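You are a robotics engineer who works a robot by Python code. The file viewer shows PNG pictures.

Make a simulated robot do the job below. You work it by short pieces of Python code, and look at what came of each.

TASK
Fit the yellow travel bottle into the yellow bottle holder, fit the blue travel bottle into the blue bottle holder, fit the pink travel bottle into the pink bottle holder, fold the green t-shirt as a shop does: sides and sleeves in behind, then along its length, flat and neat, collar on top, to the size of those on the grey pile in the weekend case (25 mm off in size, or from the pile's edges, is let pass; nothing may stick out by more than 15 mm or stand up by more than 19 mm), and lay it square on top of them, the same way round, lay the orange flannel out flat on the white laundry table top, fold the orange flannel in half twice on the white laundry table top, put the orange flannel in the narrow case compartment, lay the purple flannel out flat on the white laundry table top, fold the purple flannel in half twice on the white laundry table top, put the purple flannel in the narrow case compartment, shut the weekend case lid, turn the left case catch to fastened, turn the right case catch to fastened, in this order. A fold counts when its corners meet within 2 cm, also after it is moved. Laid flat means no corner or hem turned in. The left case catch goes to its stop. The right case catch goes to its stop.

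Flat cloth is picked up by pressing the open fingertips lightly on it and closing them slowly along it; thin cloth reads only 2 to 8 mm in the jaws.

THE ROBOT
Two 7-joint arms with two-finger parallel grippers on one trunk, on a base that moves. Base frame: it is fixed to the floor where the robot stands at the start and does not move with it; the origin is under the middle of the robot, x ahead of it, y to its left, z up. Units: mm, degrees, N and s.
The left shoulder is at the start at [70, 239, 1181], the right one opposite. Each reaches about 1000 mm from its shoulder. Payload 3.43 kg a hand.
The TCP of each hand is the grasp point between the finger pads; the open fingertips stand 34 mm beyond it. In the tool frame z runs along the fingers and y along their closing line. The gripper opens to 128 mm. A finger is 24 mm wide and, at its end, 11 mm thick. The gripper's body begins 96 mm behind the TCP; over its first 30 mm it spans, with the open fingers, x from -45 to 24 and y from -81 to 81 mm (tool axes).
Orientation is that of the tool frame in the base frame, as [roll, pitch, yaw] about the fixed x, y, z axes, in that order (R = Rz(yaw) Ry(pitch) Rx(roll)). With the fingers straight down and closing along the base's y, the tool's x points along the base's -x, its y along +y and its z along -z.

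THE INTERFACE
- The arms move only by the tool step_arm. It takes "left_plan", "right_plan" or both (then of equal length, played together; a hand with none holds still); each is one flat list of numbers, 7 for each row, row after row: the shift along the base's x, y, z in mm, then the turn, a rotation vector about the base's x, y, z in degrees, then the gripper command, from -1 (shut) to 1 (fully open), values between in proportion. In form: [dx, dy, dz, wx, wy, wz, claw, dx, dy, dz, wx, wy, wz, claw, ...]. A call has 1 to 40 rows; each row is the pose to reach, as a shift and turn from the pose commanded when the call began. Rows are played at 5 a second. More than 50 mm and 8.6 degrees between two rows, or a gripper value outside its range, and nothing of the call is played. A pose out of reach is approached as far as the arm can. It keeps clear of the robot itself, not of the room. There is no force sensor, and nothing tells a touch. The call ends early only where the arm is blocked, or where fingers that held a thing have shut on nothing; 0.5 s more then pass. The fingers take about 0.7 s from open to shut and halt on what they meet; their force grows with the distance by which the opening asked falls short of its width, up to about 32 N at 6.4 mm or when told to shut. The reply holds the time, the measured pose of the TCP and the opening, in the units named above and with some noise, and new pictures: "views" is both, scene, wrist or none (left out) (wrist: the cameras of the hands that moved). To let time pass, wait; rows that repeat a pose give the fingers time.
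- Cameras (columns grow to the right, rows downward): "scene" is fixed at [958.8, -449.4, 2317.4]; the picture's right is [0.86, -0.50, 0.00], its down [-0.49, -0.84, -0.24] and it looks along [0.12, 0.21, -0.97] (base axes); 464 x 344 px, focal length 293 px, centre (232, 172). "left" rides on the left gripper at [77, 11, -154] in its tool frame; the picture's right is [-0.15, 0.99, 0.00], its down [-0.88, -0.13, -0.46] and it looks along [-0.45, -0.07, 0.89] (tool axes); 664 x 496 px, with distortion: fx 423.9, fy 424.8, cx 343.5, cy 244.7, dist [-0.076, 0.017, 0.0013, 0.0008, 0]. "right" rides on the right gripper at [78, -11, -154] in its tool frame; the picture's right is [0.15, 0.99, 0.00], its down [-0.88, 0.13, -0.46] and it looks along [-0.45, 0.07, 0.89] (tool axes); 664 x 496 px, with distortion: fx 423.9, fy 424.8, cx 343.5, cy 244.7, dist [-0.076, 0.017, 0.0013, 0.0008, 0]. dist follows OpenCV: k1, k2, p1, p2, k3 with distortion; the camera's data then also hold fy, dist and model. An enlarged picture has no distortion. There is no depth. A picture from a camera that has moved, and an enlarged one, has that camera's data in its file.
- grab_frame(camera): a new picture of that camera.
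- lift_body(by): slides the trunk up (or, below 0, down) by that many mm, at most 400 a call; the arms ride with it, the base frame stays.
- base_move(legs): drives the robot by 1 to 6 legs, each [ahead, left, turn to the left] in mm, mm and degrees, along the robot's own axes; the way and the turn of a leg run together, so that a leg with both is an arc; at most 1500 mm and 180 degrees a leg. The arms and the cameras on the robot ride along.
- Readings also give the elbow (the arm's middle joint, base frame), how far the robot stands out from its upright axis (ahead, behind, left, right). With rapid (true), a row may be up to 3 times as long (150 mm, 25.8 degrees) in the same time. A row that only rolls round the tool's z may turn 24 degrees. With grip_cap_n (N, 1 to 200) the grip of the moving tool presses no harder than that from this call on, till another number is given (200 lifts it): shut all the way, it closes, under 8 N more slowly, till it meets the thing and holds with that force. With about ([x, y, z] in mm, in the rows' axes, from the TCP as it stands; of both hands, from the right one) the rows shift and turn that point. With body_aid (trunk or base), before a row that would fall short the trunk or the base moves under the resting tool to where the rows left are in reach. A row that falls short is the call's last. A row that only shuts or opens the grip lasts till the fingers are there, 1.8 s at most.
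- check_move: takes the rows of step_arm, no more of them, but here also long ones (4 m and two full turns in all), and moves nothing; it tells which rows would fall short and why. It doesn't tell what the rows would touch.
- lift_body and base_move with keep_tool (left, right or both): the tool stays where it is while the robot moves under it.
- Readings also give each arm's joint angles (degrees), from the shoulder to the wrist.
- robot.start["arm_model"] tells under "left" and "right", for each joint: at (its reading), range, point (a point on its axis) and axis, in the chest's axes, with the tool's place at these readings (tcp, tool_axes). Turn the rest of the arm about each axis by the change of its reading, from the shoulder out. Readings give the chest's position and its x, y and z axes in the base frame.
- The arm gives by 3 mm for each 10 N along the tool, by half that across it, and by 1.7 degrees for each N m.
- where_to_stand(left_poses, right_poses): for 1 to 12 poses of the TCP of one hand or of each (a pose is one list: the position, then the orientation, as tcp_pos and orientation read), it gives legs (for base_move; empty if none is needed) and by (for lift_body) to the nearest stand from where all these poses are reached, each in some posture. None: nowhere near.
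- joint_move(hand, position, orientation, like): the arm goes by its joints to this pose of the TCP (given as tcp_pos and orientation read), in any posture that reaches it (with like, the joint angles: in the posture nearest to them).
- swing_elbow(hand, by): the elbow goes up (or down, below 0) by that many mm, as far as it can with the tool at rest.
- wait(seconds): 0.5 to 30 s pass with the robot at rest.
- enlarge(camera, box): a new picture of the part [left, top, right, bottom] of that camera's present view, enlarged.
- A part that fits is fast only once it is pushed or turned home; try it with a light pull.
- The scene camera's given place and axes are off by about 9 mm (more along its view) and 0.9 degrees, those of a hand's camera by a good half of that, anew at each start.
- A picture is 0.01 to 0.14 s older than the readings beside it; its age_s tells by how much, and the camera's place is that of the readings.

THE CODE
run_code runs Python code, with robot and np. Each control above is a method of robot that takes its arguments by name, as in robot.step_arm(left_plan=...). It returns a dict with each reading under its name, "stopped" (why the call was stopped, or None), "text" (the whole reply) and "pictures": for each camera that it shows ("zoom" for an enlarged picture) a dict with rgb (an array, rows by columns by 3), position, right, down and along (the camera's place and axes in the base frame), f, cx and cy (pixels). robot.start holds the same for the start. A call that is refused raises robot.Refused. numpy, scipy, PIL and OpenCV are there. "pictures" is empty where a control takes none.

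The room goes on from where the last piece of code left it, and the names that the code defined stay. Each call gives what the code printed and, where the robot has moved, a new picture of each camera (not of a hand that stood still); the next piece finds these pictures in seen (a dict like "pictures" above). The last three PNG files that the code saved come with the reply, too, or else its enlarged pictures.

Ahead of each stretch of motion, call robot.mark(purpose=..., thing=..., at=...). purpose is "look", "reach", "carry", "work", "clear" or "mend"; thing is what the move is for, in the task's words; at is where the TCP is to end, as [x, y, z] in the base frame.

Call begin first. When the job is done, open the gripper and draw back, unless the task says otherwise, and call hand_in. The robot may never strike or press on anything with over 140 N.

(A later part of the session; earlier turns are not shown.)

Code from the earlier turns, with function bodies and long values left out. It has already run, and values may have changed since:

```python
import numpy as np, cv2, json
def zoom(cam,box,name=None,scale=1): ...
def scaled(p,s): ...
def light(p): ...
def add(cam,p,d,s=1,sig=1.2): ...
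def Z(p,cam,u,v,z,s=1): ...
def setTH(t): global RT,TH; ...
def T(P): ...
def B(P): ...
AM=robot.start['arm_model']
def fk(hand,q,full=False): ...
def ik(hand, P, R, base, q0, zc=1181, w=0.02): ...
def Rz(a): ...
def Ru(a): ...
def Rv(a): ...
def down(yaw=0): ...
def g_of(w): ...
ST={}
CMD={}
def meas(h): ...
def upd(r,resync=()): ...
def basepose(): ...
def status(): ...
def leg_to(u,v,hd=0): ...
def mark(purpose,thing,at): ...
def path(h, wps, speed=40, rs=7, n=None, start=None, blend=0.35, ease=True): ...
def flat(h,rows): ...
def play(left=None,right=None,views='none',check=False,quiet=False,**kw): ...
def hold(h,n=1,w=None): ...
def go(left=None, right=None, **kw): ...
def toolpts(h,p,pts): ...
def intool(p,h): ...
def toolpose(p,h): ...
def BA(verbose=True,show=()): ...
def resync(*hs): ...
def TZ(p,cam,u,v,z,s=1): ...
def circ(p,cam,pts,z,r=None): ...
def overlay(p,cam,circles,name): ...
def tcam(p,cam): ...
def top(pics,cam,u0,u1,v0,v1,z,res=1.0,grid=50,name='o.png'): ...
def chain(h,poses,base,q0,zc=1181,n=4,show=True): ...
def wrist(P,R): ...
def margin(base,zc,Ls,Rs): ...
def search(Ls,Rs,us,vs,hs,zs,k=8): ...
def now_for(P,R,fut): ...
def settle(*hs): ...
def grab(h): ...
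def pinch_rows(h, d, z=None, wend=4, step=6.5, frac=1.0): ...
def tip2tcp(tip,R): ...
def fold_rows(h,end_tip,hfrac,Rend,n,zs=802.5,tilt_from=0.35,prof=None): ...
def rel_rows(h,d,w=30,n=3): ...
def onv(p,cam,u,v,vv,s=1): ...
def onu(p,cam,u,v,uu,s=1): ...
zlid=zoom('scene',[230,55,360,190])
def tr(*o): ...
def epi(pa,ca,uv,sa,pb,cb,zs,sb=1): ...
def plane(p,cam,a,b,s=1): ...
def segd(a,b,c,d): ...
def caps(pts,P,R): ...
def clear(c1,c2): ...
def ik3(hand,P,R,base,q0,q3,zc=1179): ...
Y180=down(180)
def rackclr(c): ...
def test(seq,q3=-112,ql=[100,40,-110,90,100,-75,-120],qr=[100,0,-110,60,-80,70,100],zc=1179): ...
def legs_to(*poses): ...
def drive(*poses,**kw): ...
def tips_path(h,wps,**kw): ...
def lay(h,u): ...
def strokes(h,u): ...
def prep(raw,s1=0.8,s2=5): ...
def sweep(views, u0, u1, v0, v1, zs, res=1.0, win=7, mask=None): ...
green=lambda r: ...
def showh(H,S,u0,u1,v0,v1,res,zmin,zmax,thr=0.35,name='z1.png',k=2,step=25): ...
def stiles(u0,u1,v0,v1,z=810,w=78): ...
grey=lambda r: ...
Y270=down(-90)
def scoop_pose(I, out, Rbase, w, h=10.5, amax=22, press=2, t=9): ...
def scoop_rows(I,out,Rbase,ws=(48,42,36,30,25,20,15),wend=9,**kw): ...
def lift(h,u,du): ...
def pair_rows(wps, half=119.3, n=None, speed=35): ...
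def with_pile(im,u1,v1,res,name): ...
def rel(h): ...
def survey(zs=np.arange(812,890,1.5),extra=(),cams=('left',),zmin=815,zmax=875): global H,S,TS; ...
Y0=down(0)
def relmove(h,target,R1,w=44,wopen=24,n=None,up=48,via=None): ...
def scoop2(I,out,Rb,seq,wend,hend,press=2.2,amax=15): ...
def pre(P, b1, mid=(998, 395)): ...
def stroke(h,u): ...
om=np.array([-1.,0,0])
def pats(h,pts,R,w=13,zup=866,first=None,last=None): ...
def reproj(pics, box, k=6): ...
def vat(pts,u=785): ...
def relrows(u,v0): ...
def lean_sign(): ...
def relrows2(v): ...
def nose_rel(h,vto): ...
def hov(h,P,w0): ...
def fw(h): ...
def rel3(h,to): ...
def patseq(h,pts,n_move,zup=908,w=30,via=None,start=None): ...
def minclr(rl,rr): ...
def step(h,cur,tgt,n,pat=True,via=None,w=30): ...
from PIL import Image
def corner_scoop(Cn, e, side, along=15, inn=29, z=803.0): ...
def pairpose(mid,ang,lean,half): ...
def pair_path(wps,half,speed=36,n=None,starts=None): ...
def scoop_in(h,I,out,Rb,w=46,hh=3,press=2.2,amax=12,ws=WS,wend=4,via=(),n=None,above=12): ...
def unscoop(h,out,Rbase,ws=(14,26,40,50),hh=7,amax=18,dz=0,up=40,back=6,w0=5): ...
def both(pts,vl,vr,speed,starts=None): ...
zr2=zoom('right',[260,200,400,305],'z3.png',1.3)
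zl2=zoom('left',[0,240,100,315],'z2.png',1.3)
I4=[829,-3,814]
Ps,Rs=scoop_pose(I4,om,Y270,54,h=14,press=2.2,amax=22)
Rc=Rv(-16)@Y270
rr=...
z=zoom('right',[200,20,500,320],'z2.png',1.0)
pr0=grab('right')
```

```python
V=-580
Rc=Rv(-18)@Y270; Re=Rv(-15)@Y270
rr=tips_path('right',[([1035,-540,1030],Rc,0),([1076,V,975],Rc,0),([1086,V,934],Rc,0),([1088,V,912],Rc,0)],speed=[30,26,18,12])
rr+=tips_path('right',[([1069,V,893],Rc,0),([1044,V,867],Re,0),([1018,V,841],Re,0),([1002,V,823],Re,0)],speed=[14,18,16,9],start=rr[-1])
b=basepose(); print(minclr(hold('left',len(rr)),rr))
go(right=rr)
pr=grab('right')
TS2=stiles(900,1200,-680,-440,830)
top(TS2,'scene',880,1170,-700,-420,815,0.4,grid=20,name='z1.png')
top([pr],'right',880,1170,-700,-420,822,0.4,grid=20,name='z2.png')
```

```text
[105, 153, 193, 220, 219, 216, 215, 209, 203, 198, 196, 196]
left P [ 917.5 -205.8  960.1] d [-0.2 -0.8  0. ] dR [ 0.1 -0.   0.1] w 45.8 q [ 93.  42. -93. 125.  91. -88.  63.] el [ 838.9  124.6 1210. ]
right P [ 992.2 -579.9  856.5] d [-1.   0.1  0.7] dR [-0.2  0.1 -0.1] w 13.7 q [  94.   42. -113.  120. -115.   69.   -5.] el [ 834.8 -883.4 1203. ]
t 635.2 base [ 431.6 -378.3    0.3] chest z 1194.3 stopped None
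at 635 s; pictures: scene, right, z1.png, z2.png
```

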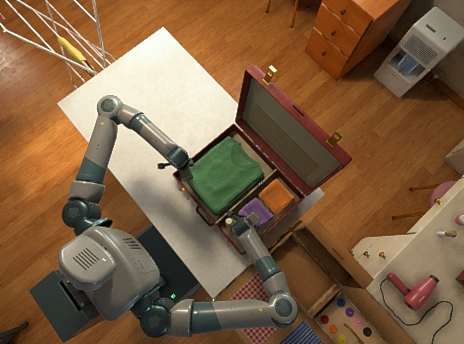

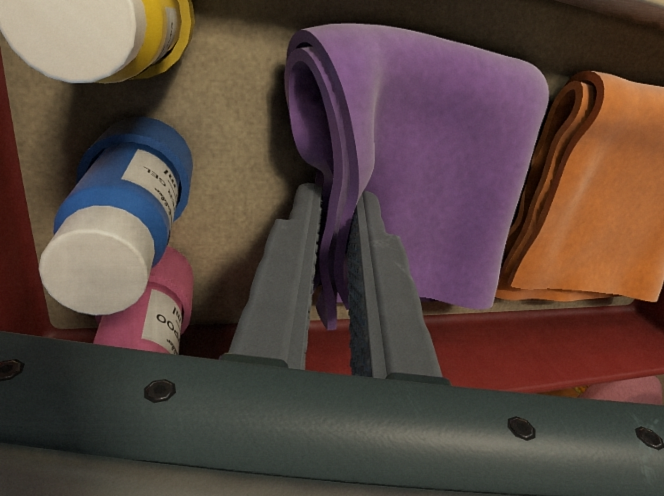

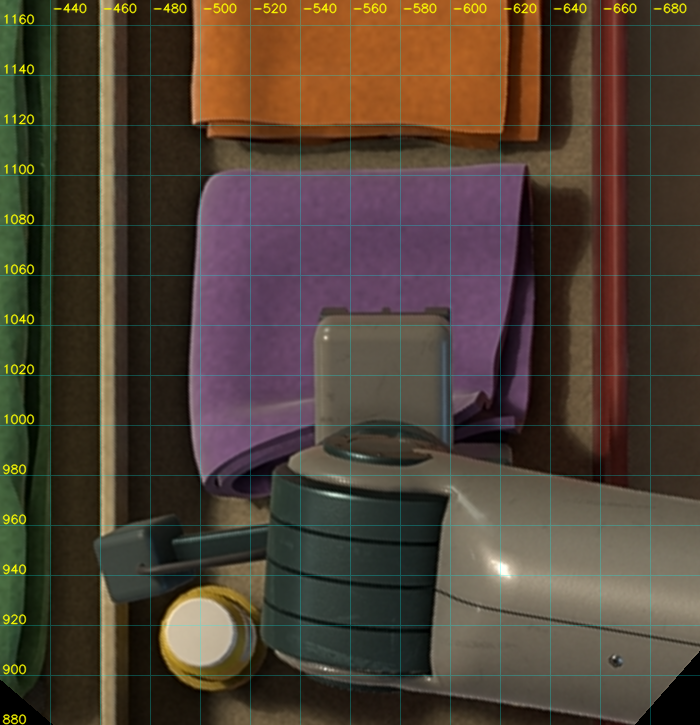

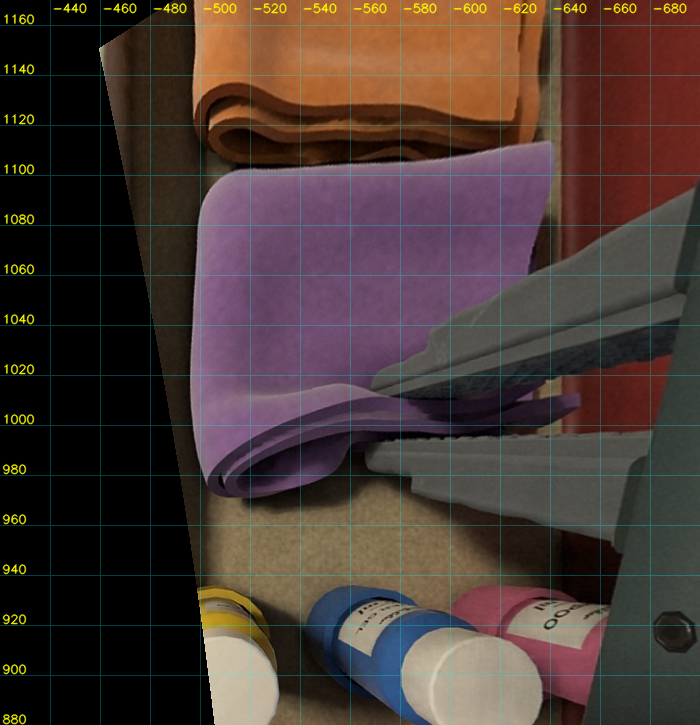

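```python
I=np.array([1008.5,V,823.])
def pin_pose(I,lean,w):
    R=Rv(-lean)@Y270; return (I-R[:,1]*w/2-34*R[:,2],R,float(w))
rr=[pin_pose(I,13,19),pin_pose(I,8,28),pin_pose(I,3,37),pin_pose(I,0,43)]
print([np.round(r[0]) for r in rr])
rr+=path('right',[(rr[-1][0]+[2,0,30],Y270,43),(rr[-1][0]+[14,8,100],Y270,43)],speed=[16,28],start=rr[-1])
mark('clear','purple flannel',rr[-1][0])
go(right=rr)
pr=grab('right')
TS2=stiles(900,1200,-680,-440,830)
top(TS2,'scene',880,1170,-700,-420,815,0.4,grid=20,name='z1.png')
top([pr],'right',880,1170,-700,-420,820,0.4,grid=20,name='z2.png')
zr=zoom('right',[230,150,390,290],'z3.png',1.3)
```

```text
[array([ 992., -580.,  854.]), array([ 990., -580.,  855.]), array([ 988., -580.,  856.]), array([ 987., -580.,  857.])]
left P [ 917.7 -205.9  960.1] d [ 0.  -0.8  0. ] dR [ 0.1 -0.   0.1] w 45.8 q [ 93.  42. -93. 125.  91. -88.  63.] el [ 838.9  124.6 1211. ]
right P [1000.2 -571.8  957.1] d [-0.8  0.2  0.1] dR [-0.  -0.2 -0.1] w 42.9 q [ 103.   40. -108.  110.  -84.   77.  -22.] el [ 841.1 -865.2 1265. ]
t 638.0 base [ 431.6 -378.3    0.3] chest z 1195.0 stopped None
at 638 s; pictures: scene, right, z1.png, z2.png, z3.png
```

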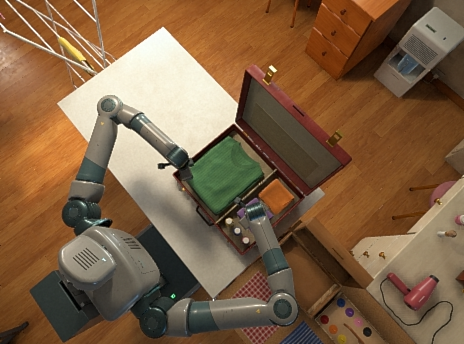

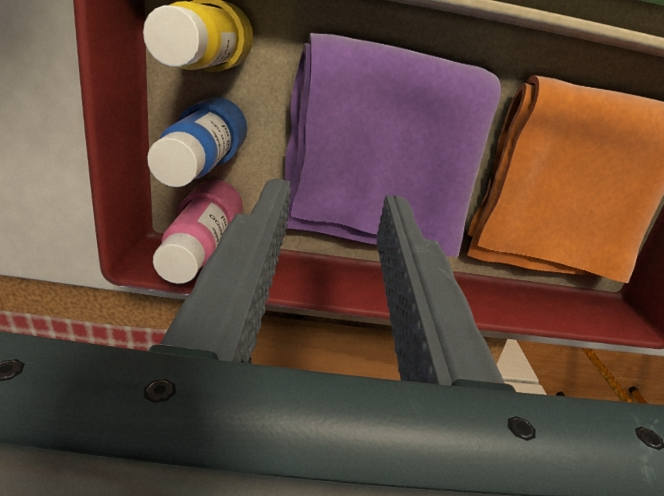

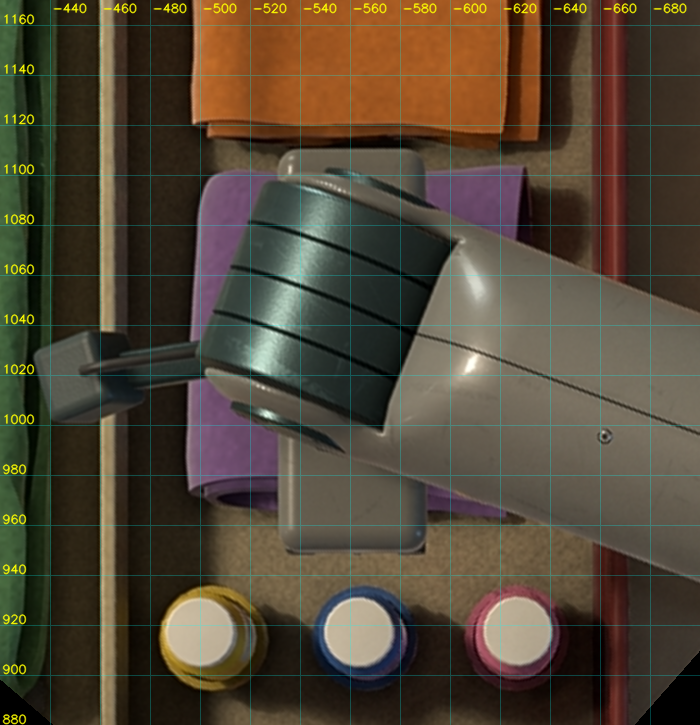

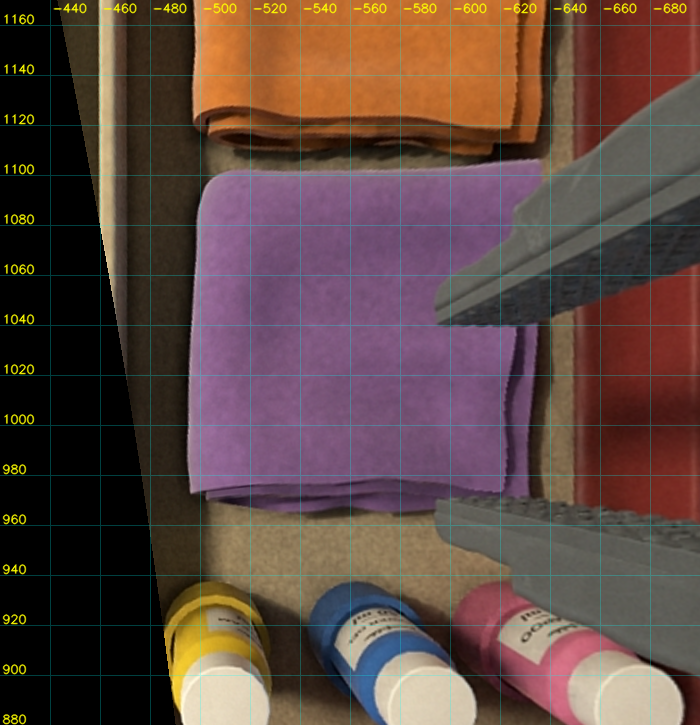

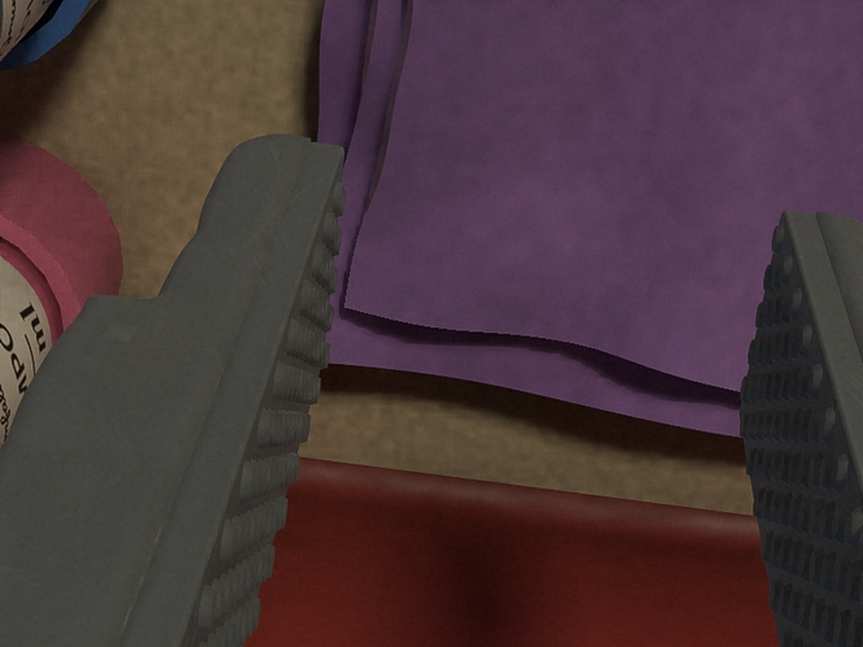

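```python
za=zoom('scene',[235,55,305,125],'z1.png',2.0)
zb=zoom('scene',[295,110,365,180],'z2.png',2.0)
print(type(zlid), zlid.keys() if isinstance(zlid,dict) else len(zlid))
if isinstance(zlid,dict): Image.fromarray(zlid['rgb']).save('z3.png'); print(tcam(zlid,'scene')['position'])
```

```text
<class 'dict'> dict_keys(['position', 'right', 'down', 'along', 'f', 'cx', 'cy', 'age_s', 'rgb'])
[ 865.1 -610.5 2312.1]
at 638 s; pictures: z1.png, z2.png, z3.png
```

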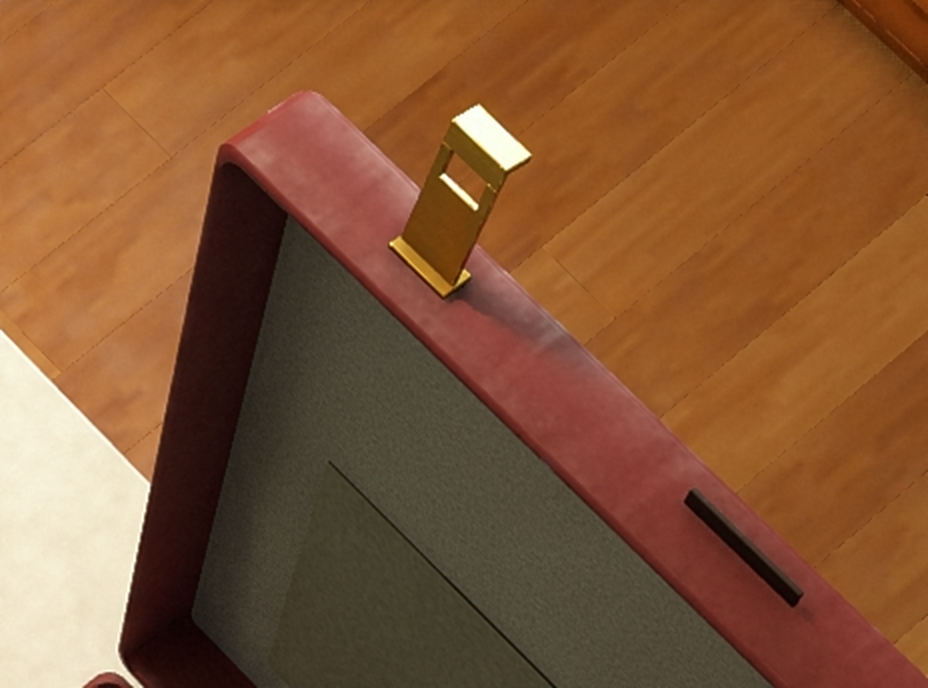

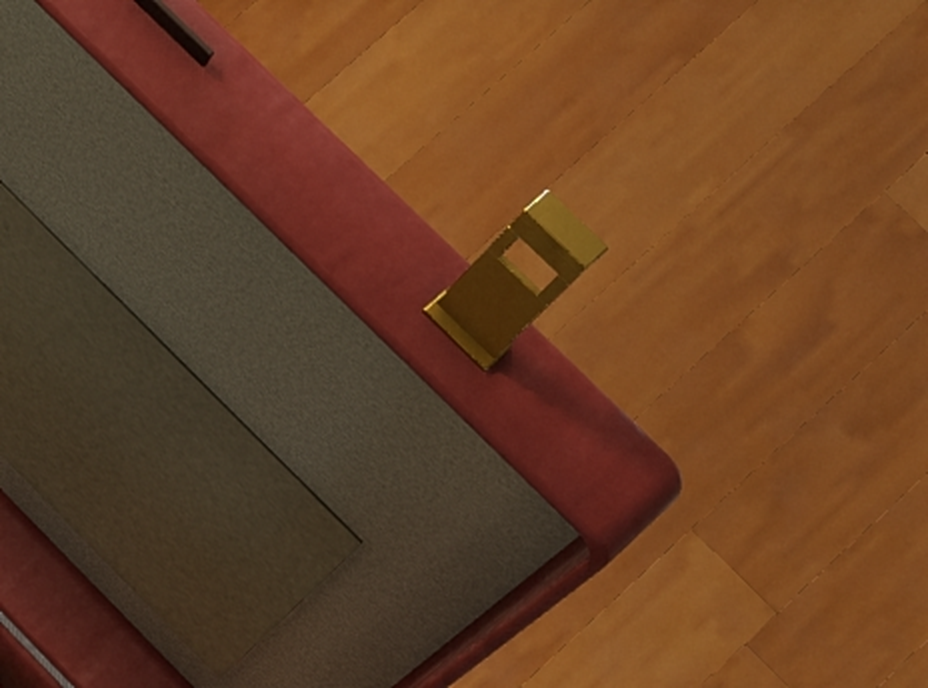

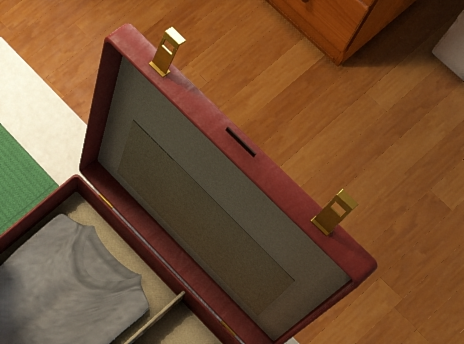

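```python
def sray(p,x,y,s):
    a=TZ(p,'scene',x,y,1000,s); c=TZ(p,'scene',x,y,1400,s); return a,(c-a)/400
def pairfit(a,c,mode):
    (A1,d1),(A2,d2)=sray(za,*a,2.0),sray(zb,*c,2.0)
    if mode=='shift': f=lambda z:(A1+d1*z)[1]-(A2+d2*z)[1]-341
    else: f=lambda z:(A1+d1*z)[1]+(A2+d2*z)[1]+801.5
    z0=-f(0)/(f(1)-f(0)); return A1+d1*z0,A2+d2*z0
for nm,a,c in (('hinge L end',(389,243),(424,309)),('hinge R end',(445,296),(488,371)),('bend L',(451,121),(523,211)),('bend R',(506,174),(583,267)),('tip L',(477,103),(546,189)),('tip R',(532,156),(607,248)),('hole lo L',(440,178),(497,257)),('hole hi L',(452,148),(518,234))):
    print(nm,*pairfit(a,c,'shift'))
def atv(p,x,y,v):
    A1,d1=sray(p,x,y,2.0); return A1+d1*(v-A1[1])/d1[1]
for v in (-133,-138): print('rim corner',atv(za,217,157,v),'back corner',atv(za,300,91,v),'hinge end',atv(za,120,652,v))
for zz in (1270,1280,1290):
    print(zz,'rim',TZ(za,'scene',480,392,zz,2),'back',TZ(za,'scene',600,367,zz,2),'tab',TZ(za,'scene',685,499,zz,2),TZ(za,'scene',795,606,zz,2),TZ(za,'scene',694,488,zz,2))
```

```text
hinge L end [1356.5 -212.3 1291.3] [1357.6 -553.3 1291.3]
hinge R end [1355.6 -245.1 1294.2] [1356.4 -586.1 1294.2]
bend L [1380.5 -213.2 1350.3] [1381.7 -554.2 1350.3]
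bend R [1382.7 -241.7 1345.9] [1384.5 -582.7 1345.9]
tip L [1395.  -212.6 1346.6] [1395.9 -553.6 1346.6]
tip R [1395.7 -242.3 1345.1] [1396.5 -583.3 1345.1]
hole lo L [1374.2 -217.7 1324.3] [1375.7 -558.7 1324.3]
hole hi L [1378.6 -217.4 1339.5] [1379.8 -558.4 1339.5]
rim corner [1336.9 -133.  1279.7] back corner [1382.2 -133.  1279.5] hinge end [1282.9 -133.   873.2]
rim corner [1331.9 -138.  1290.5] back corner [1376.8 -138.  1290.3] hinge end [1278.5 -138.   888.2]
1270 rim [1348.5 -276.7 1270. ] back [1391.7 -300.6 1270. ] tab [1376.7 -364.3 1270. ] [1376.8 -425.4 1270. ] [1382.7 -363.3 1270. ]
1280 rim [1343.9 -279.9 1280. ] back [1386.6 -303.6 1280. ] tab [1371.8 -366.7 1280. ] [1371.8 -427.2 1280. ] [1377.7 -365.6 1280. ]
1290 rim [1339.3 -283.1 1290. ] back [1381.6 -306.5 1290. ] tab [1366.9 -369.  1290. ] [1366.9 -429.  1290. ] [1372.7 -368.  1290. ]
at 638 s; pictures: none, as the robot has not moved
```

```python
print(robot.start['text'][:1500])
HG=np.array([1278.,872.])
def lidpt(th,r,n,v):
    t=np.radians(th); p=HG+r*np.array([-np.cos(t),np.sin(t)])+n*np.array([np.sin(t),np.cos(t)]); return np.array([p[0],v,p[1]])
def Rphi(phi,base=None): return Rv(-(90-phi))@(Y270 if base is None else base)
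def fork(th,phi,v,d,off,w):
    R=Rphi(phi); W=lidpt(th,420,22.5,v); return (W+d*R[:,2]+off*R[:,1]-34*R[:,2],R,float(w))
b=basepose()
for zc in (1195,1300,1350,1400):
    print(zc); q=list(ST['right_joint angles'])
    for th,phi in ((98.4,50),(80,48),(60,42),(40,35),(20,29),(3,25)):
        P,R,w=fork(th,phi,-490,26,0,60); q,e,pts_=ik3('right',P,R,b,q,-105,zc)
        sh=Rz(b[2])@[70,-239.5,0]+[b[0],b[1],zc]
        print('  ',th,np.round(P),np.round(q),round(e),round(np.linalg.norm(wrist(P,R)-sh)),np.round(pts_[3]))
print(AM['right']['range'])
```

```text
t: 0.0
left_tcp_pos: [646.1, 211.6, 1357.4]
left_orientation: [180.0, 0.0, -180.0]
left_gripper_width: 128.1
left_joint angles: [141.2, 17.5, -128.7, 56.6, 139.0, -103.5, 28.0]
left_elbow: [347.0, 344.0, 1493.0]
right_tcp_pos: [447.1, -272.3, 1325.0]
right_orientation: [179.9, -0.1, 179.8]
right_gripper_width: 128.1
right_joint angles: [153.9, 44.0, -116.9, 102.6, -43.6, 101.9, -127.1]
right_elbow: [227.0, -516.0, 1470.0]
trunk travel left (down, up): [-661.0, 279.0]
robot x, y, heading: [-0.7, 1.3, 0.0]
stands out: [700.0, 300.0, 430.0, 600.0]
chest position: [4.2, -0.7, 1180.8]
chest axes: [[1.0, 0.0, -0.0035], [0.0, 1.0, 0.0006], [0.0035, -0.0006, 1.0]]
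1195
   98.4 [1356. -490. 1290.] [ 114.   -0. -105.   21.  -82.   70.  -67.] 0 765 [ 898. -582. 1361.]
   80 [1222. -490. 1295.] [ 124.   22. -105.   78.  -93.   71.  -32.] 0 638 [ 846. -744. 1422.]
   60 [1082. -490. 1252.] [ 129.   31. -105.  115. -105.   76.   -4.] 0 475 [ 804. -812. 1432.]
   40 [ 964. -490. 1164.] [ 125.   30. -105.  142. -119.   89.   25.] 8 315 [ 826. -803. 1410.]
   20 [ 884. -490. 1041.] [ 105.   10. -112.  142. -132.  113.   46.] 90 220 [ 920. -658. 1295.]
   3 [ 853. -490.  920.] [ 100.  -15. -145.  142. -138.  113.   85.] 67 256 [ 909. -483. 1243.]
1300
   98.4 [1356. -490. 1290.] [ 109.    9. -105.   45.  -93.   62.  -51.] 0 734 [ 912. -653. 1430.]
   80 [1222. -490. 1295.] [ 116.   25. -105.   88. -105.   69.  -22.] 0 600 [ 869. -766. 1471.]
   60 [1082. -490. 1252.] [ 117.   32. -105.  122. -119.   78.    5.] 0 437 [ 845. -818. 1466.]
   40 [ 964. -490. 1164.] [ 104.   28. -105.  142. -136.   99.   26.] 24 297 [ 887. -788. 1391.]
   20 [ 884. -490. 1041.] [  98.   -2. -141.  142. -150.  113.   69.] 57 260 [ 930. -579. 1339.]
   3 [ 853. -490.  920.] [  86.    2. -145.  139. -162.  113.   65.] 60 337 [ 929. -614. 1242.]
1350
   98.4 [1356. -490. 1290.] [ 105.   11. -105.   50.  -97.   60.  -46.] 0 724 [ 917. -667. 1455.]
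   80 [1222. -490. 1295.] [ 111.   26. -105.   91. -110.   68.  -18.] 0 588 [ 879. -772. 1491.]
   60 [1082. -490. 1252.] [ 110.   33. -105.  124. -126.   80.    8.] 0 427 [ 862. -819. 1476.]
   40 [ 964. -490. 1164.] [  93.   28. -105.  142. -147.  104.   24.] 20 301 [ 896. -791. 1367.]
   20 [ 884. -490. 1041.] [  93.    2. -145.  142. -160.  113.   67.] 32 291 [ 933. -608. 1347.]
   3 [ 853. -490.  920.] [  79.    1. -145.  132. -162.  113.   64.] 66 379 [ 920. -606. 1246.]
1400
   98.4 [1356. -490. 1290.] [ 101.   12. -105.   53. -102.   57.  -42.] 0 717 [ 922. -675. 1478.]
   80 [1222. -490. 1295.] [ 107.   26. -105.   93. -116.   67.  -15.] 0 580 [ 888. -776. 1508.]
   60 [1082. -490. 1252.] [ 103.   33. -105.  124. -133.   82.   10.] 0 423 [ 874. -819. 1481.]
   40 [ 964. -490. 1164.] [  83.   30. -105.  142. -159.  106.   20.] 9 313 [ 888. -801. 1345.]
   20 [ 884. -490. 1041.] [  88.    3. -145.  141. -162.  113.   65.] 26 327 [ 931. -622. 1363.]
   3 [ 853. -490.  920.] [  73.    0. -145.  124. -162.  113.   63.] 75 424 [ 906. -598. 1252.]
[[-66.0, 170.0], [-23.0, 147.0], [-147.0, 147.0], [2.0, 144.0], [-164.0, 164.0], [-115.0, 115.0], [-172.0, 172.0]]
at 638 s; pictures: none, as the robot has not moved
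```

```python
VL=-505
def fork2(th,phi,d,clear=7,side='outer',v=None):
    v=VL if v is None else v
    R=Rphi(phi); W=lidpt(th,420,22.5,v); f=R[:,2]; c=R[:,1]
    wall=np.array([lidpt(th,r,n,v)-W for r in (414,422) for n in (0,45)])
    topp=np.array([lidpt(th,r,45,v)-W for r in np.arange(340,423,1.)]); topp=topp[topp@f<=d+1]
    co=max((wall@c).max(),(topp@c).max() if len(topp) else -99); ci=-(wall@c).min()
    po,pi=(co,-ci-clear) if side=='outer' else (co+clear,-ci)
    return (W+d*f+(po+pi)/2*c-34*f,R,float(po-pi))
q=list(ST['right_joint angles'])
for bb,lst in ((b,((98.4,45,32),(80,45,28),(60,42,25))),((235,-378,0),((60,42,25),(40,36,22),(20,29,20),(3,24,18)))):
    for th,phi,d in lst:
        P,R,w=fork2(th,phi,d); q,e,pts_=ik3('right',P,R,bb,q,-105,1195)
        sh=Rz(bb[2])@[70,-239.5,0]+[bb[0],bb[1],1195]
        print('  ',th,np.round(P),round(w),np.round(q),round(e),round(np.linalg.norm(wrist(P,R)-sh)),np.round(pts_[3]))
for h,v in (('left',-231),('right',-572)):
  for Rb in (Y180,Y0):
    q=list(ST[h+'_joint angles'])
    for tip,lean in (((796,925),8),((791,872),22),((836,829),48)):
        R=Rv(-lean)@Rb; P=tip2tcp([tip[0],v,tip[1]],R); q,e,pts_=ik3(h,P,R,(235,-378,0),q,-105,1195); print(h,np.round(q),round(e),np.round(pts_[3]))
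```

```text
98.4 [1357. -505. 1282.] 40 [ 115.    9. -105.   41.  -90.   63.  -55.] 0 741 [ 896. -651. 1368.]
   80 [1220. -505. 1290.] 48 [ 124.   25. -105.   83.  -98.   70.  -29.] 0 620 [ 841. -765. 1416.]
   60 [1078. -505. 1250.] 52 [ 129.   34. -105.  116. -106.   76.   -4.] 0 467 [ 799. -826. 1427.]
   60 [1078. -505. 1250.] 52 [ 118.   22. -105.   77. -104.   64.  -30.] 0 644 [ 671. -749. 1379.]
   40 [ 959. -505. 1163.] 52 [ 114.   33. -105.  112. -127.   73.   -1.] 0 488 [ 654. -821. 1343.]
   20 [ 878. -505. 1042.] 56 [  96.   35. -105.  131. -154.   89.   13.] 0 385 [ 674. -835. 1229.]
   3 [ 846. -505.  924.] 60 [ 107.   11. -145.  131. -162.   91.   57.] 18 386 [ 719. -680. 1295.]
left [ 101.   36. -105.  117.   86.  -77.  -99.] 0 [ 666.   88. 1257.]
left [  91.   38. -105.  128.   60.  -80.  -84.] 0 [ 665.   98. 1195.]
left [  73.   38. -105.  130.   15.  -88.  -78.] 0 [ 645.   99. 1081.]
left [ 101.   36. -105.  117.   86.  -77.   81.] 0 [ 666.   88. 1257.]
left [  91.   38. -105.  128.   60.  -80.   96.] 0 [ 665.   98. 1195.]
left [  73.   38. -105.  130.   15.  -88.  102.] 0 [ 645.   99. 1081.]
right [ 101.   42. -105.  118.  -94.   77.   76.] 0 [ 639. -883. 1252.]
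right [  91.   45. -105.  130. -121.   78.   90.] 0 [ 631. -897. 1194.]
right [  84.   42. -118.  131. -162.   80.  108.] 11 [ 641. -881. 1147.]
right [ 101.   42. -105.  118.  -94.   77. -104.] 0 [ 639. -883. 1252.]
right [  91.   45. -105.  130. -121.   78.  -90.] 0 [ 631. -897. 1194.]
right [  84.   42. -118.  131. -162.   80.  -72.] 11 [ 641. -881. 1147.]
at 638 s; pictures: none, as the robot has not moved
```

```python
VL=-298
q=list(ST['left_joint angles'])
for bb,lst in ((b,((98.4,45,32),(80,45,28),(60,42,25))),((245,-378,0),((60,42,25),(40,36,22),(20,29,20),(3,24,18)))):
    for th,phi,d in lst:
        P,R,w=fork2(th,phi,d); q,e,pts_=ik3('left',P,R,bb,q,-100,1195)
        sh=Rz(bb[2])@[70,239.5,0]+[bb[0],bb[1],1195]
        print('  ',th,np.round(P),round(w),np.round(q),round(e),round(np.linalg.norm(wrist(P,R)-sh)),np.round(pts_[3]))
Pf,Rf,wf=fork2(98.4,45,32,clear=14)
Ppre=Pf-75*Rf[:,2]+7*Rf[:,1]
rl=path('left',[([1000,-235,1090],Rv(-12)@down(-45),50),([1170,-280,1290],Rv(-34)@down(-80),58),(Ppre,Rf,62)],speed=[36,40,30])
rr=path('right',[([905,-600,990],Rv(-6)@down(-110),20)],n=len(rl)//2); rr+=[rr[-1]]*(len(rl)-len(rr))
print(len(rl),minclr(rl,rr),np.round(Ppre))
play(left=rl,right=rr,check=True)
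```

```text
98.4 [1357. -298. 1282.] 40 [ 113.    2. -100.   34.   86.  -66.  -55.] 0 752 [ 899. -152. 1357.]
   80 [1220. -298. 1290.] 48 [ 121.   19. -100.   80.   79.  -74.  -27.] 0 632 [ 859.  -26. 1406.]
   60 [1078. -298. 1250.] 52 [ 126.   27. -100.  113.   74.  -80.   -2.] 0 482 [ 825.   31. 1422.]
   60 [1078. -298. 1250.] 52 [ 115.   18. -100.   76.   72.  -69.  -27.] 0 645 [ 695.  -34. 1370.]
   40 [ 959. -298. 1163.] 52 [ 111.   27. -100.  111.   53.  -79.    0.] 0 492 [ 688.   29. 1331.]
   20 [ 878. -298. 1042.] 56 [  92.   28. -100.  130.   27.  -96.   13.] 0 392 [ 709.   34. 1206.]
   3 [ 846. -298.  924.] 60 [  69.   28. -100.  130.   -1. -101.    9.] 0 394 [ 682.   35. 1052.]
18 [195, 180, 181, 196, 227, 262, 293, 324, 354] [1306. -298. 1338.]
18 rows; every row is in reach
at 638 s; pictures: scene
```

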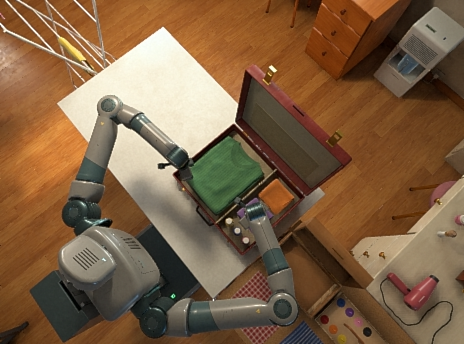

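```python
rr=path('right',[([890,-600,990],down(-100),20)],n=len(rl)//2); rr+=[rr[-1]]*(len(rl)-len(rr))
mark('reach','weekend case lid',Pf)
go(left=rl,right=rr)
pl=grab('left'); pr=grab('right')
TS2=stiles(880,1280,-680,-440,830)
top(TS2,'scene',880,1290,-700,-420,820,0.4,grid=20,name='z1.png')
top([pr],'right',880,1170,-700,-420,820,0.4,grid=20,name='z2.png')
```

```text
left P [1305.9 -297.4 1337.3] d [-0.2  0.6 -0.2] dR [ 0.2  0.1 -0.1] w 60.6 q [114.   9. -85.  49.  73. -78. -49.] el [ 887.3 -105.5 1375. ]
right P [ 889.5 -599.3  990. ] d [-0.5  0.7  0. ] dR [-0.1 -0.3  0.2] w 21.3 q [ 109.   49. -108.  131.  -83.   79.   -1.] el [ 790. -918. 1287.]
t 643.0 base [ 431.6 -378.3    0.3] chest z 1195.0 stopped None
at 643 s; pictures: scene, right, left, z1.png, z2.png
```

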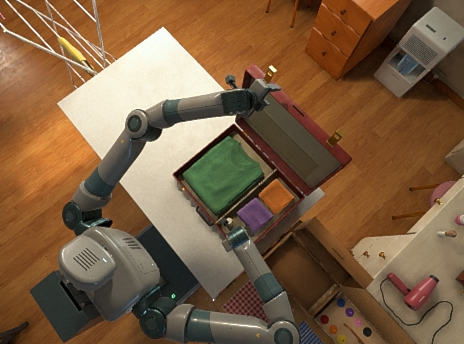

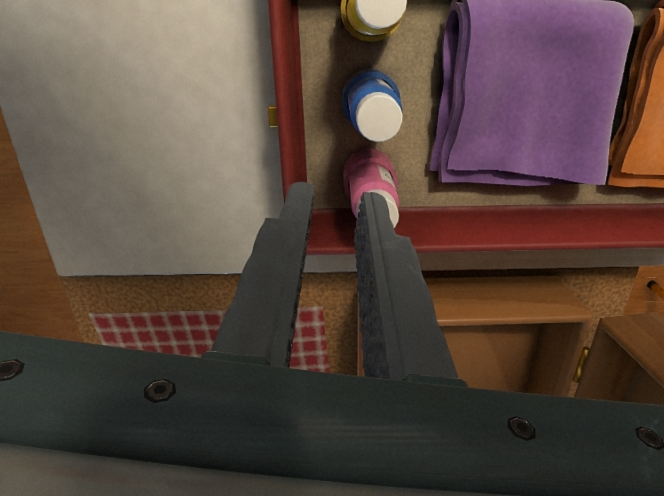

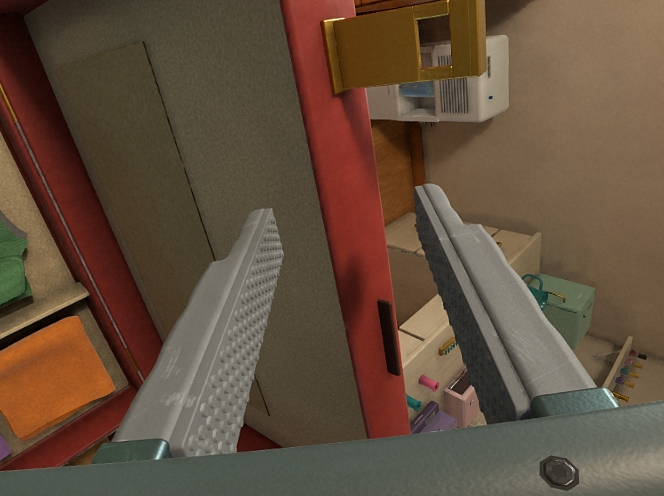

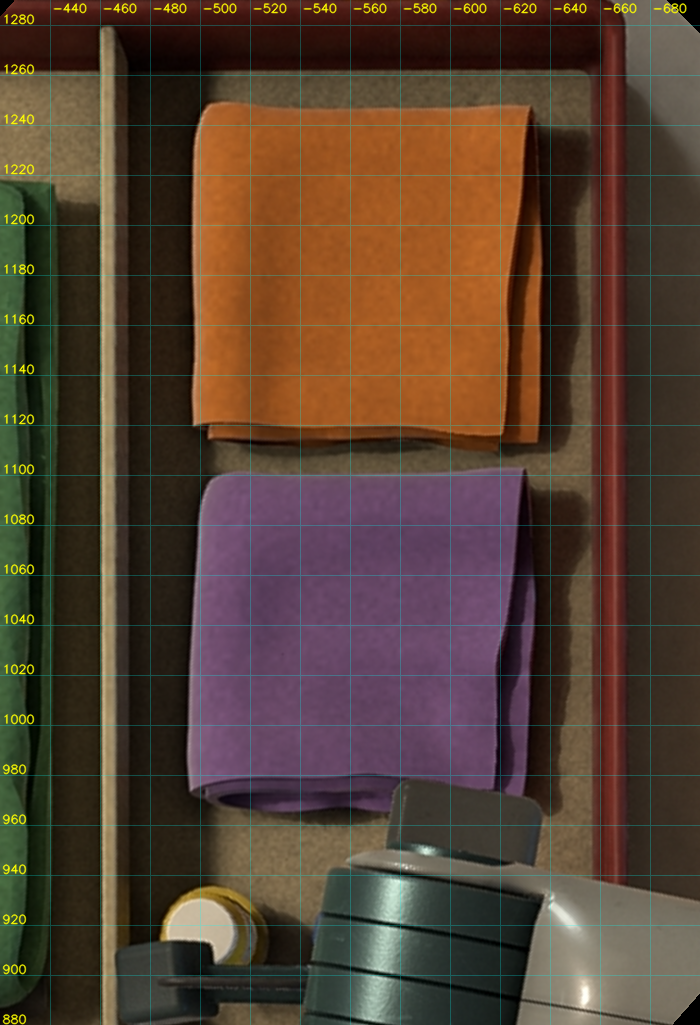

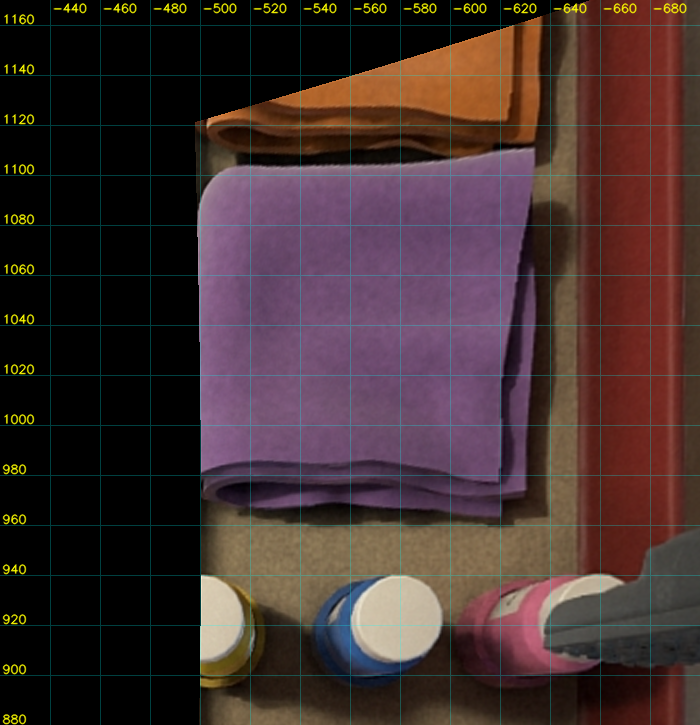

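```python
zc_=zoom('right',[400,120,510,202],'z1.png',1.3)
TS3=stiles(860,1270,-470,-140,840)
im,_=top(TS3,'scene',840,1300,-500,-100,845,0.55,name=None); with_pile(im,1300,-100,0.55,'z2.png')
zl=zoom('left',[280,0,520,180],'z3.png',1.4)
```

```text
at 643 s; pictures: z1.png, z2.png, z3.png
```

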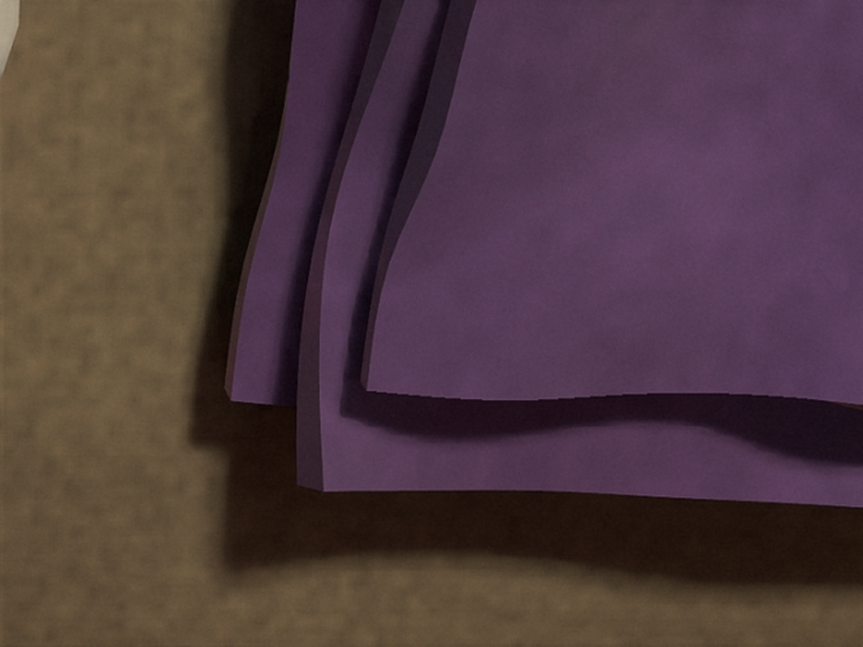

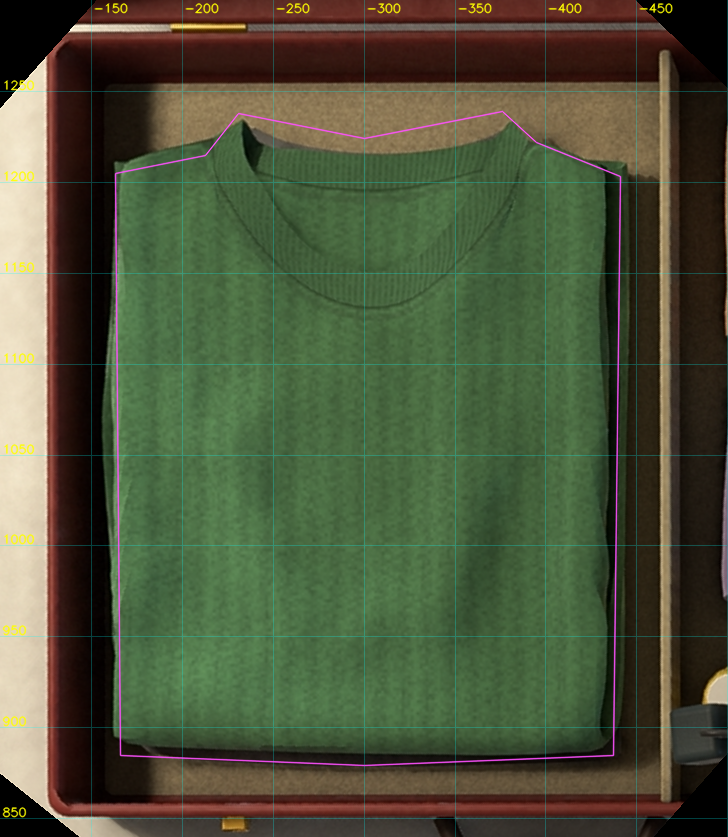

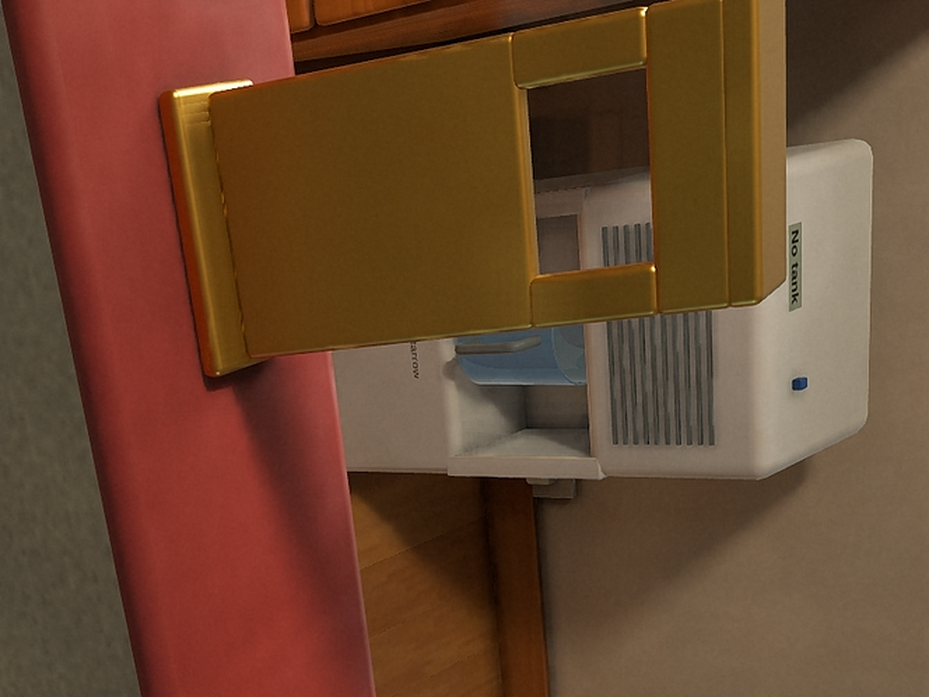

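```python
def ray2(p,cam,x,y,s):
    a=TZ(p,cam,x,y,1250,s); c=TZ(p,cam,x,y,1300,s); return a[[0,2]],(c-a)[[0,2]]
def line2(o1,o2):
    (a,d),(c,e)=ray2(*o1),ray2(*o2); t=np.linalg.solve(np.stack([d,-e],1),c-a); return a+d*t[0]
def tolid(p,th=98.4):
    t=np.radians(th); q=np.array(p)-HG; return q@[-np.cos(t),np.sin(t)],q@[np.sin(t),np.cos(t)]
for nm,o1,o2 in (('rim inner',(zl,'left',75,380,1.4),(za,'scene',480,406,2)),('rim outer',(zl,'left',110,380,1.4),(za,'scene',480,390,2)),('back',(zl,'left',352,520,1.4),(za,'scene',600,367,2))):
    p=line2(o1,o2); print(nm,p,np.round(tolid(p),1))
for nm,a,c in (('block L',(160,93),(389,245)),('block R',(208,388),(445,296)),('hole lo R',(540,275),(476,209)),('hole lo L',(528,88),(440,178)),('bend R',(760,303),(506,174))):
    X,e=tr((zl,'left',a[0],a[1],1.4),(za,'scene',c[0],c[1],2.0)); print(nm,X,e,np.round(tolid(X[[0,2]]),1))
```

```text
rim inner [1336.1 1288. ] [420.   -3.3]
rim outer [1340.1 1289.5] [422.1   0.4]
back [1384.6 1284.1] [423.2  45.2]
block L [1354.3 -214.5 1292.4] [1.3, 1.3] [427.1  14.1]
block R [1353.5 -246.7 1294.4] [2.2, 2.2] [428.9  13. ]
hole lo R [1371.6 -239.8 1330.5] [0.8, 0.8] [467.2  25.6]
hole lo L [1370.2 -221.1 1331.4] [0.6, 0.6] [468.   24.1]
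bend R [1378.2 -245.2 1353.5] [0.7, 0.7] [491.   28.8]
at 643 s; pictures: none, as the robot has not moved
```

```python
def casefit():
    # stud and corner places from the scene camera
    t=stiles(830,900,-260,-120,860); im,raw=top(t,'scene',820,900,-260,-100,866,0.25,grid=10,name=None); return im
im0=casefit()
Pf,Rf,wf=fork2(98.4,45,32,clear=10)
rl=path('left',[(Pf-14*Rf[:,2]+5*Rf[:,1],Rf,54),(Pf+1.5*Rf[:,1],Rf,wf+2)],speed=[22,10])
go(left=rl,quiet=True)
mark('work','weekend case lid',fork2(60,42,25)[0])
rl=[fork2(th,45,32,clear=10) for th in (98,97,95.5,94)]
go(left=rl)
im1=casefit(); Image.fromarray(np.vstack([im0,im1])).save('z1.png')
```

```text
left P [1324.2 -298.4 1290.4] d [ 0.4 -0.4  4.2] dR [-0.2 -0.7 -0.2] w 45.4 q [111.  10. -88.  51.  72. -73. -46.] el [ 897.7  -98.2 1350. ]
right P [ 889.1 -599.7  990. ] d [-0.9  0.3  0. ] dR [-0.1 -0.3  0.2] w 21.3 q [ 109.   49. -108.  131.  -83.   79.   -1.] el [ 790. -918. 1287.]
t 645.8 base [ 431.6 -378.3    0.3] chest z 1195.3 stopped None
at 646 s; pictures: scene, left, z1.png
```

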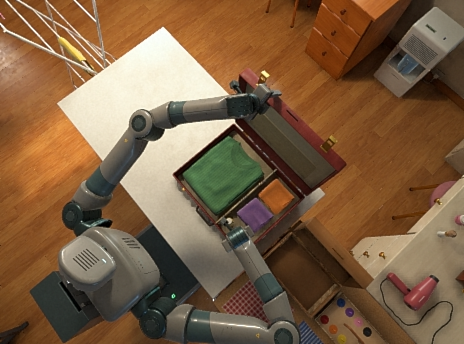

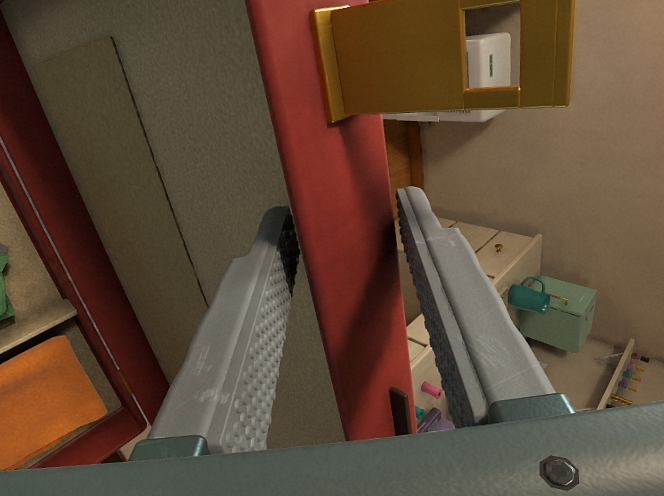

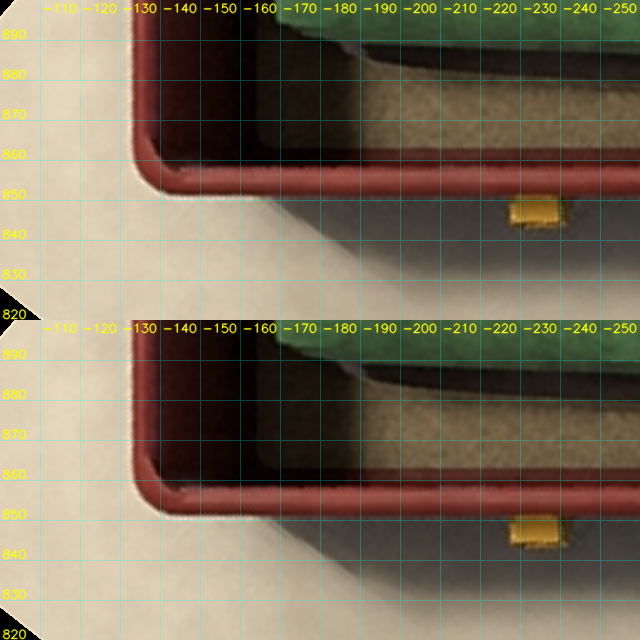

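```python
def ease(n,e=0.2):
    x=np.arange(1,n+1)/n; v=1/(1-e); return np.clip(np.where(x<e,v*x*x/(2*e),np.where(x>1-e,1-v*(1-x)**2/(2*e),v*(x-e/2))),0,1)
rl=[]
for x in ease(14):
    th=94+(58-94)*x; phi=np.interp(th,[58,80,94],[42,45,45]); d=np.interp(th,[58,80,94],[25,28,31])
    P,R,w=fork2(th,phi,d,clear=10); er=lidpt(th,1,0,0)-lidpt(th,0,0,0)
    rl.append((P+er*np.interp(th,[58,85,92,94],[0.5,3,3,1]),R,w))
print([round(r[2]) for r in rl])
go(left=rl)
z=zoom('left',[200,100,480,310],'z1.png',1.2)
```

```text
[46, 47, 48, 49, 51, 52, 53, 53, 54, 55, 55, 55, 55, 55]
left P [1062.9 -297.5 1242.3] d [-1.   0.5 -0.1] dR [ 0.  0. -0.] w 56.2 q [116.  29. -88. 117.  69. -91.  -3.] el [ 849.    38.5 1371. ]
right P [ 889.1 -599.3  990.3] d [-0.9  0.7  0.3] dR [-0.1 -0.3  0.2] w 21.3 q [ 109.   49. -108.  131.  -83.   79.   -1.] el [ 790. -918. 1286.]
t 649.1 base [ 431.6 -378.3    0.3] chest z 1194.8 stopped None
at 649 s; pictures: scene, left, z1.png
```

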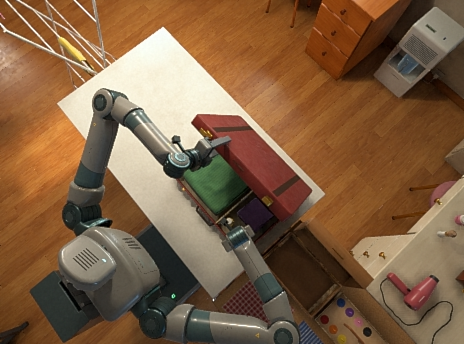

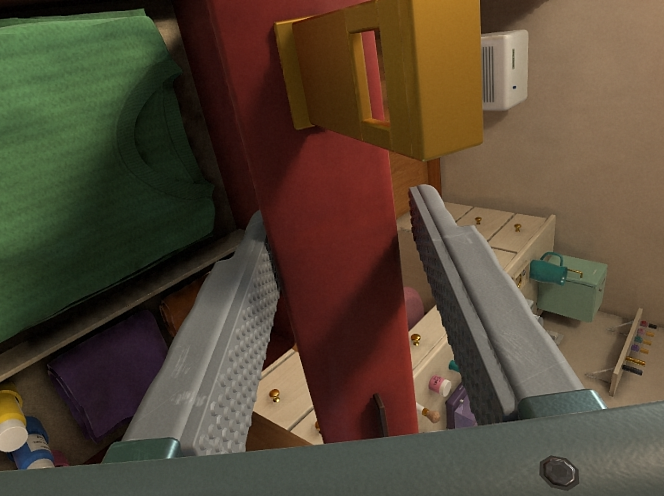

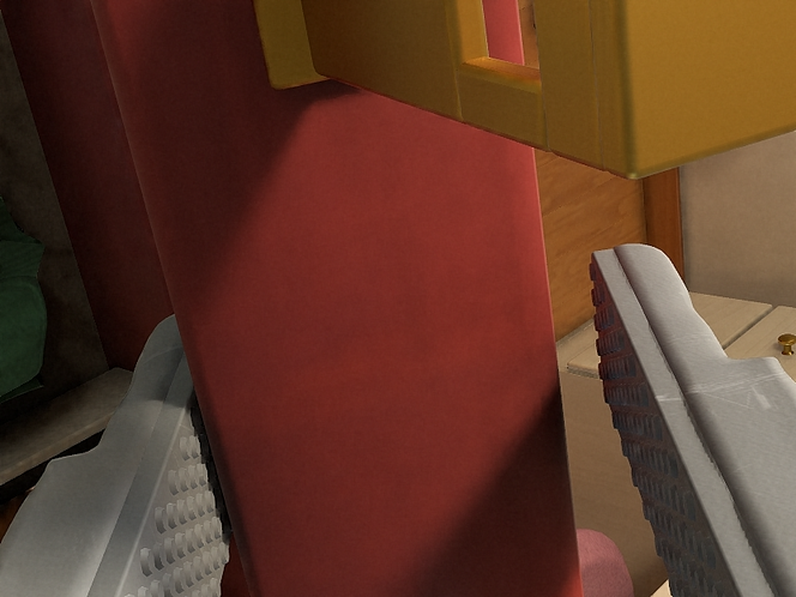

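```python
Pk,Rk=meas('left'); wk=CMD['left'][2]
r=drive((240,-378,0),keep_tool='left')
print(np.round(meas('left')[0]-Pk,1))
```

```text
left settled [1063.2 -297.2 1242.2]
right settled [ 697.5 -599.5  990.2]
left P [1063.5 -296.8 1242.1] d [ 0.3  0.4 -0.1] dR [-0.  -0.1  0.1] w 56.4 q [110.  20. -90.  80.  65. -76. -27.] el [ 697.4  -19.8 1337. ]
right P [ 697.1 -600.3  990.3] d [-0.4 -0.7  0.1] dR [-0.1  0.  -0. ] w 21.3 q [ 109.   49. -108.  131.  -83.   79.   -1.] el [ 596. -918. 1286.]
t 653.5 base [ 235.8 -374.7   -0.1] chest z 1194.3 stopped None
[ 0.6  0.7 -0.2]
at 653 s; pictures: scene, right
```

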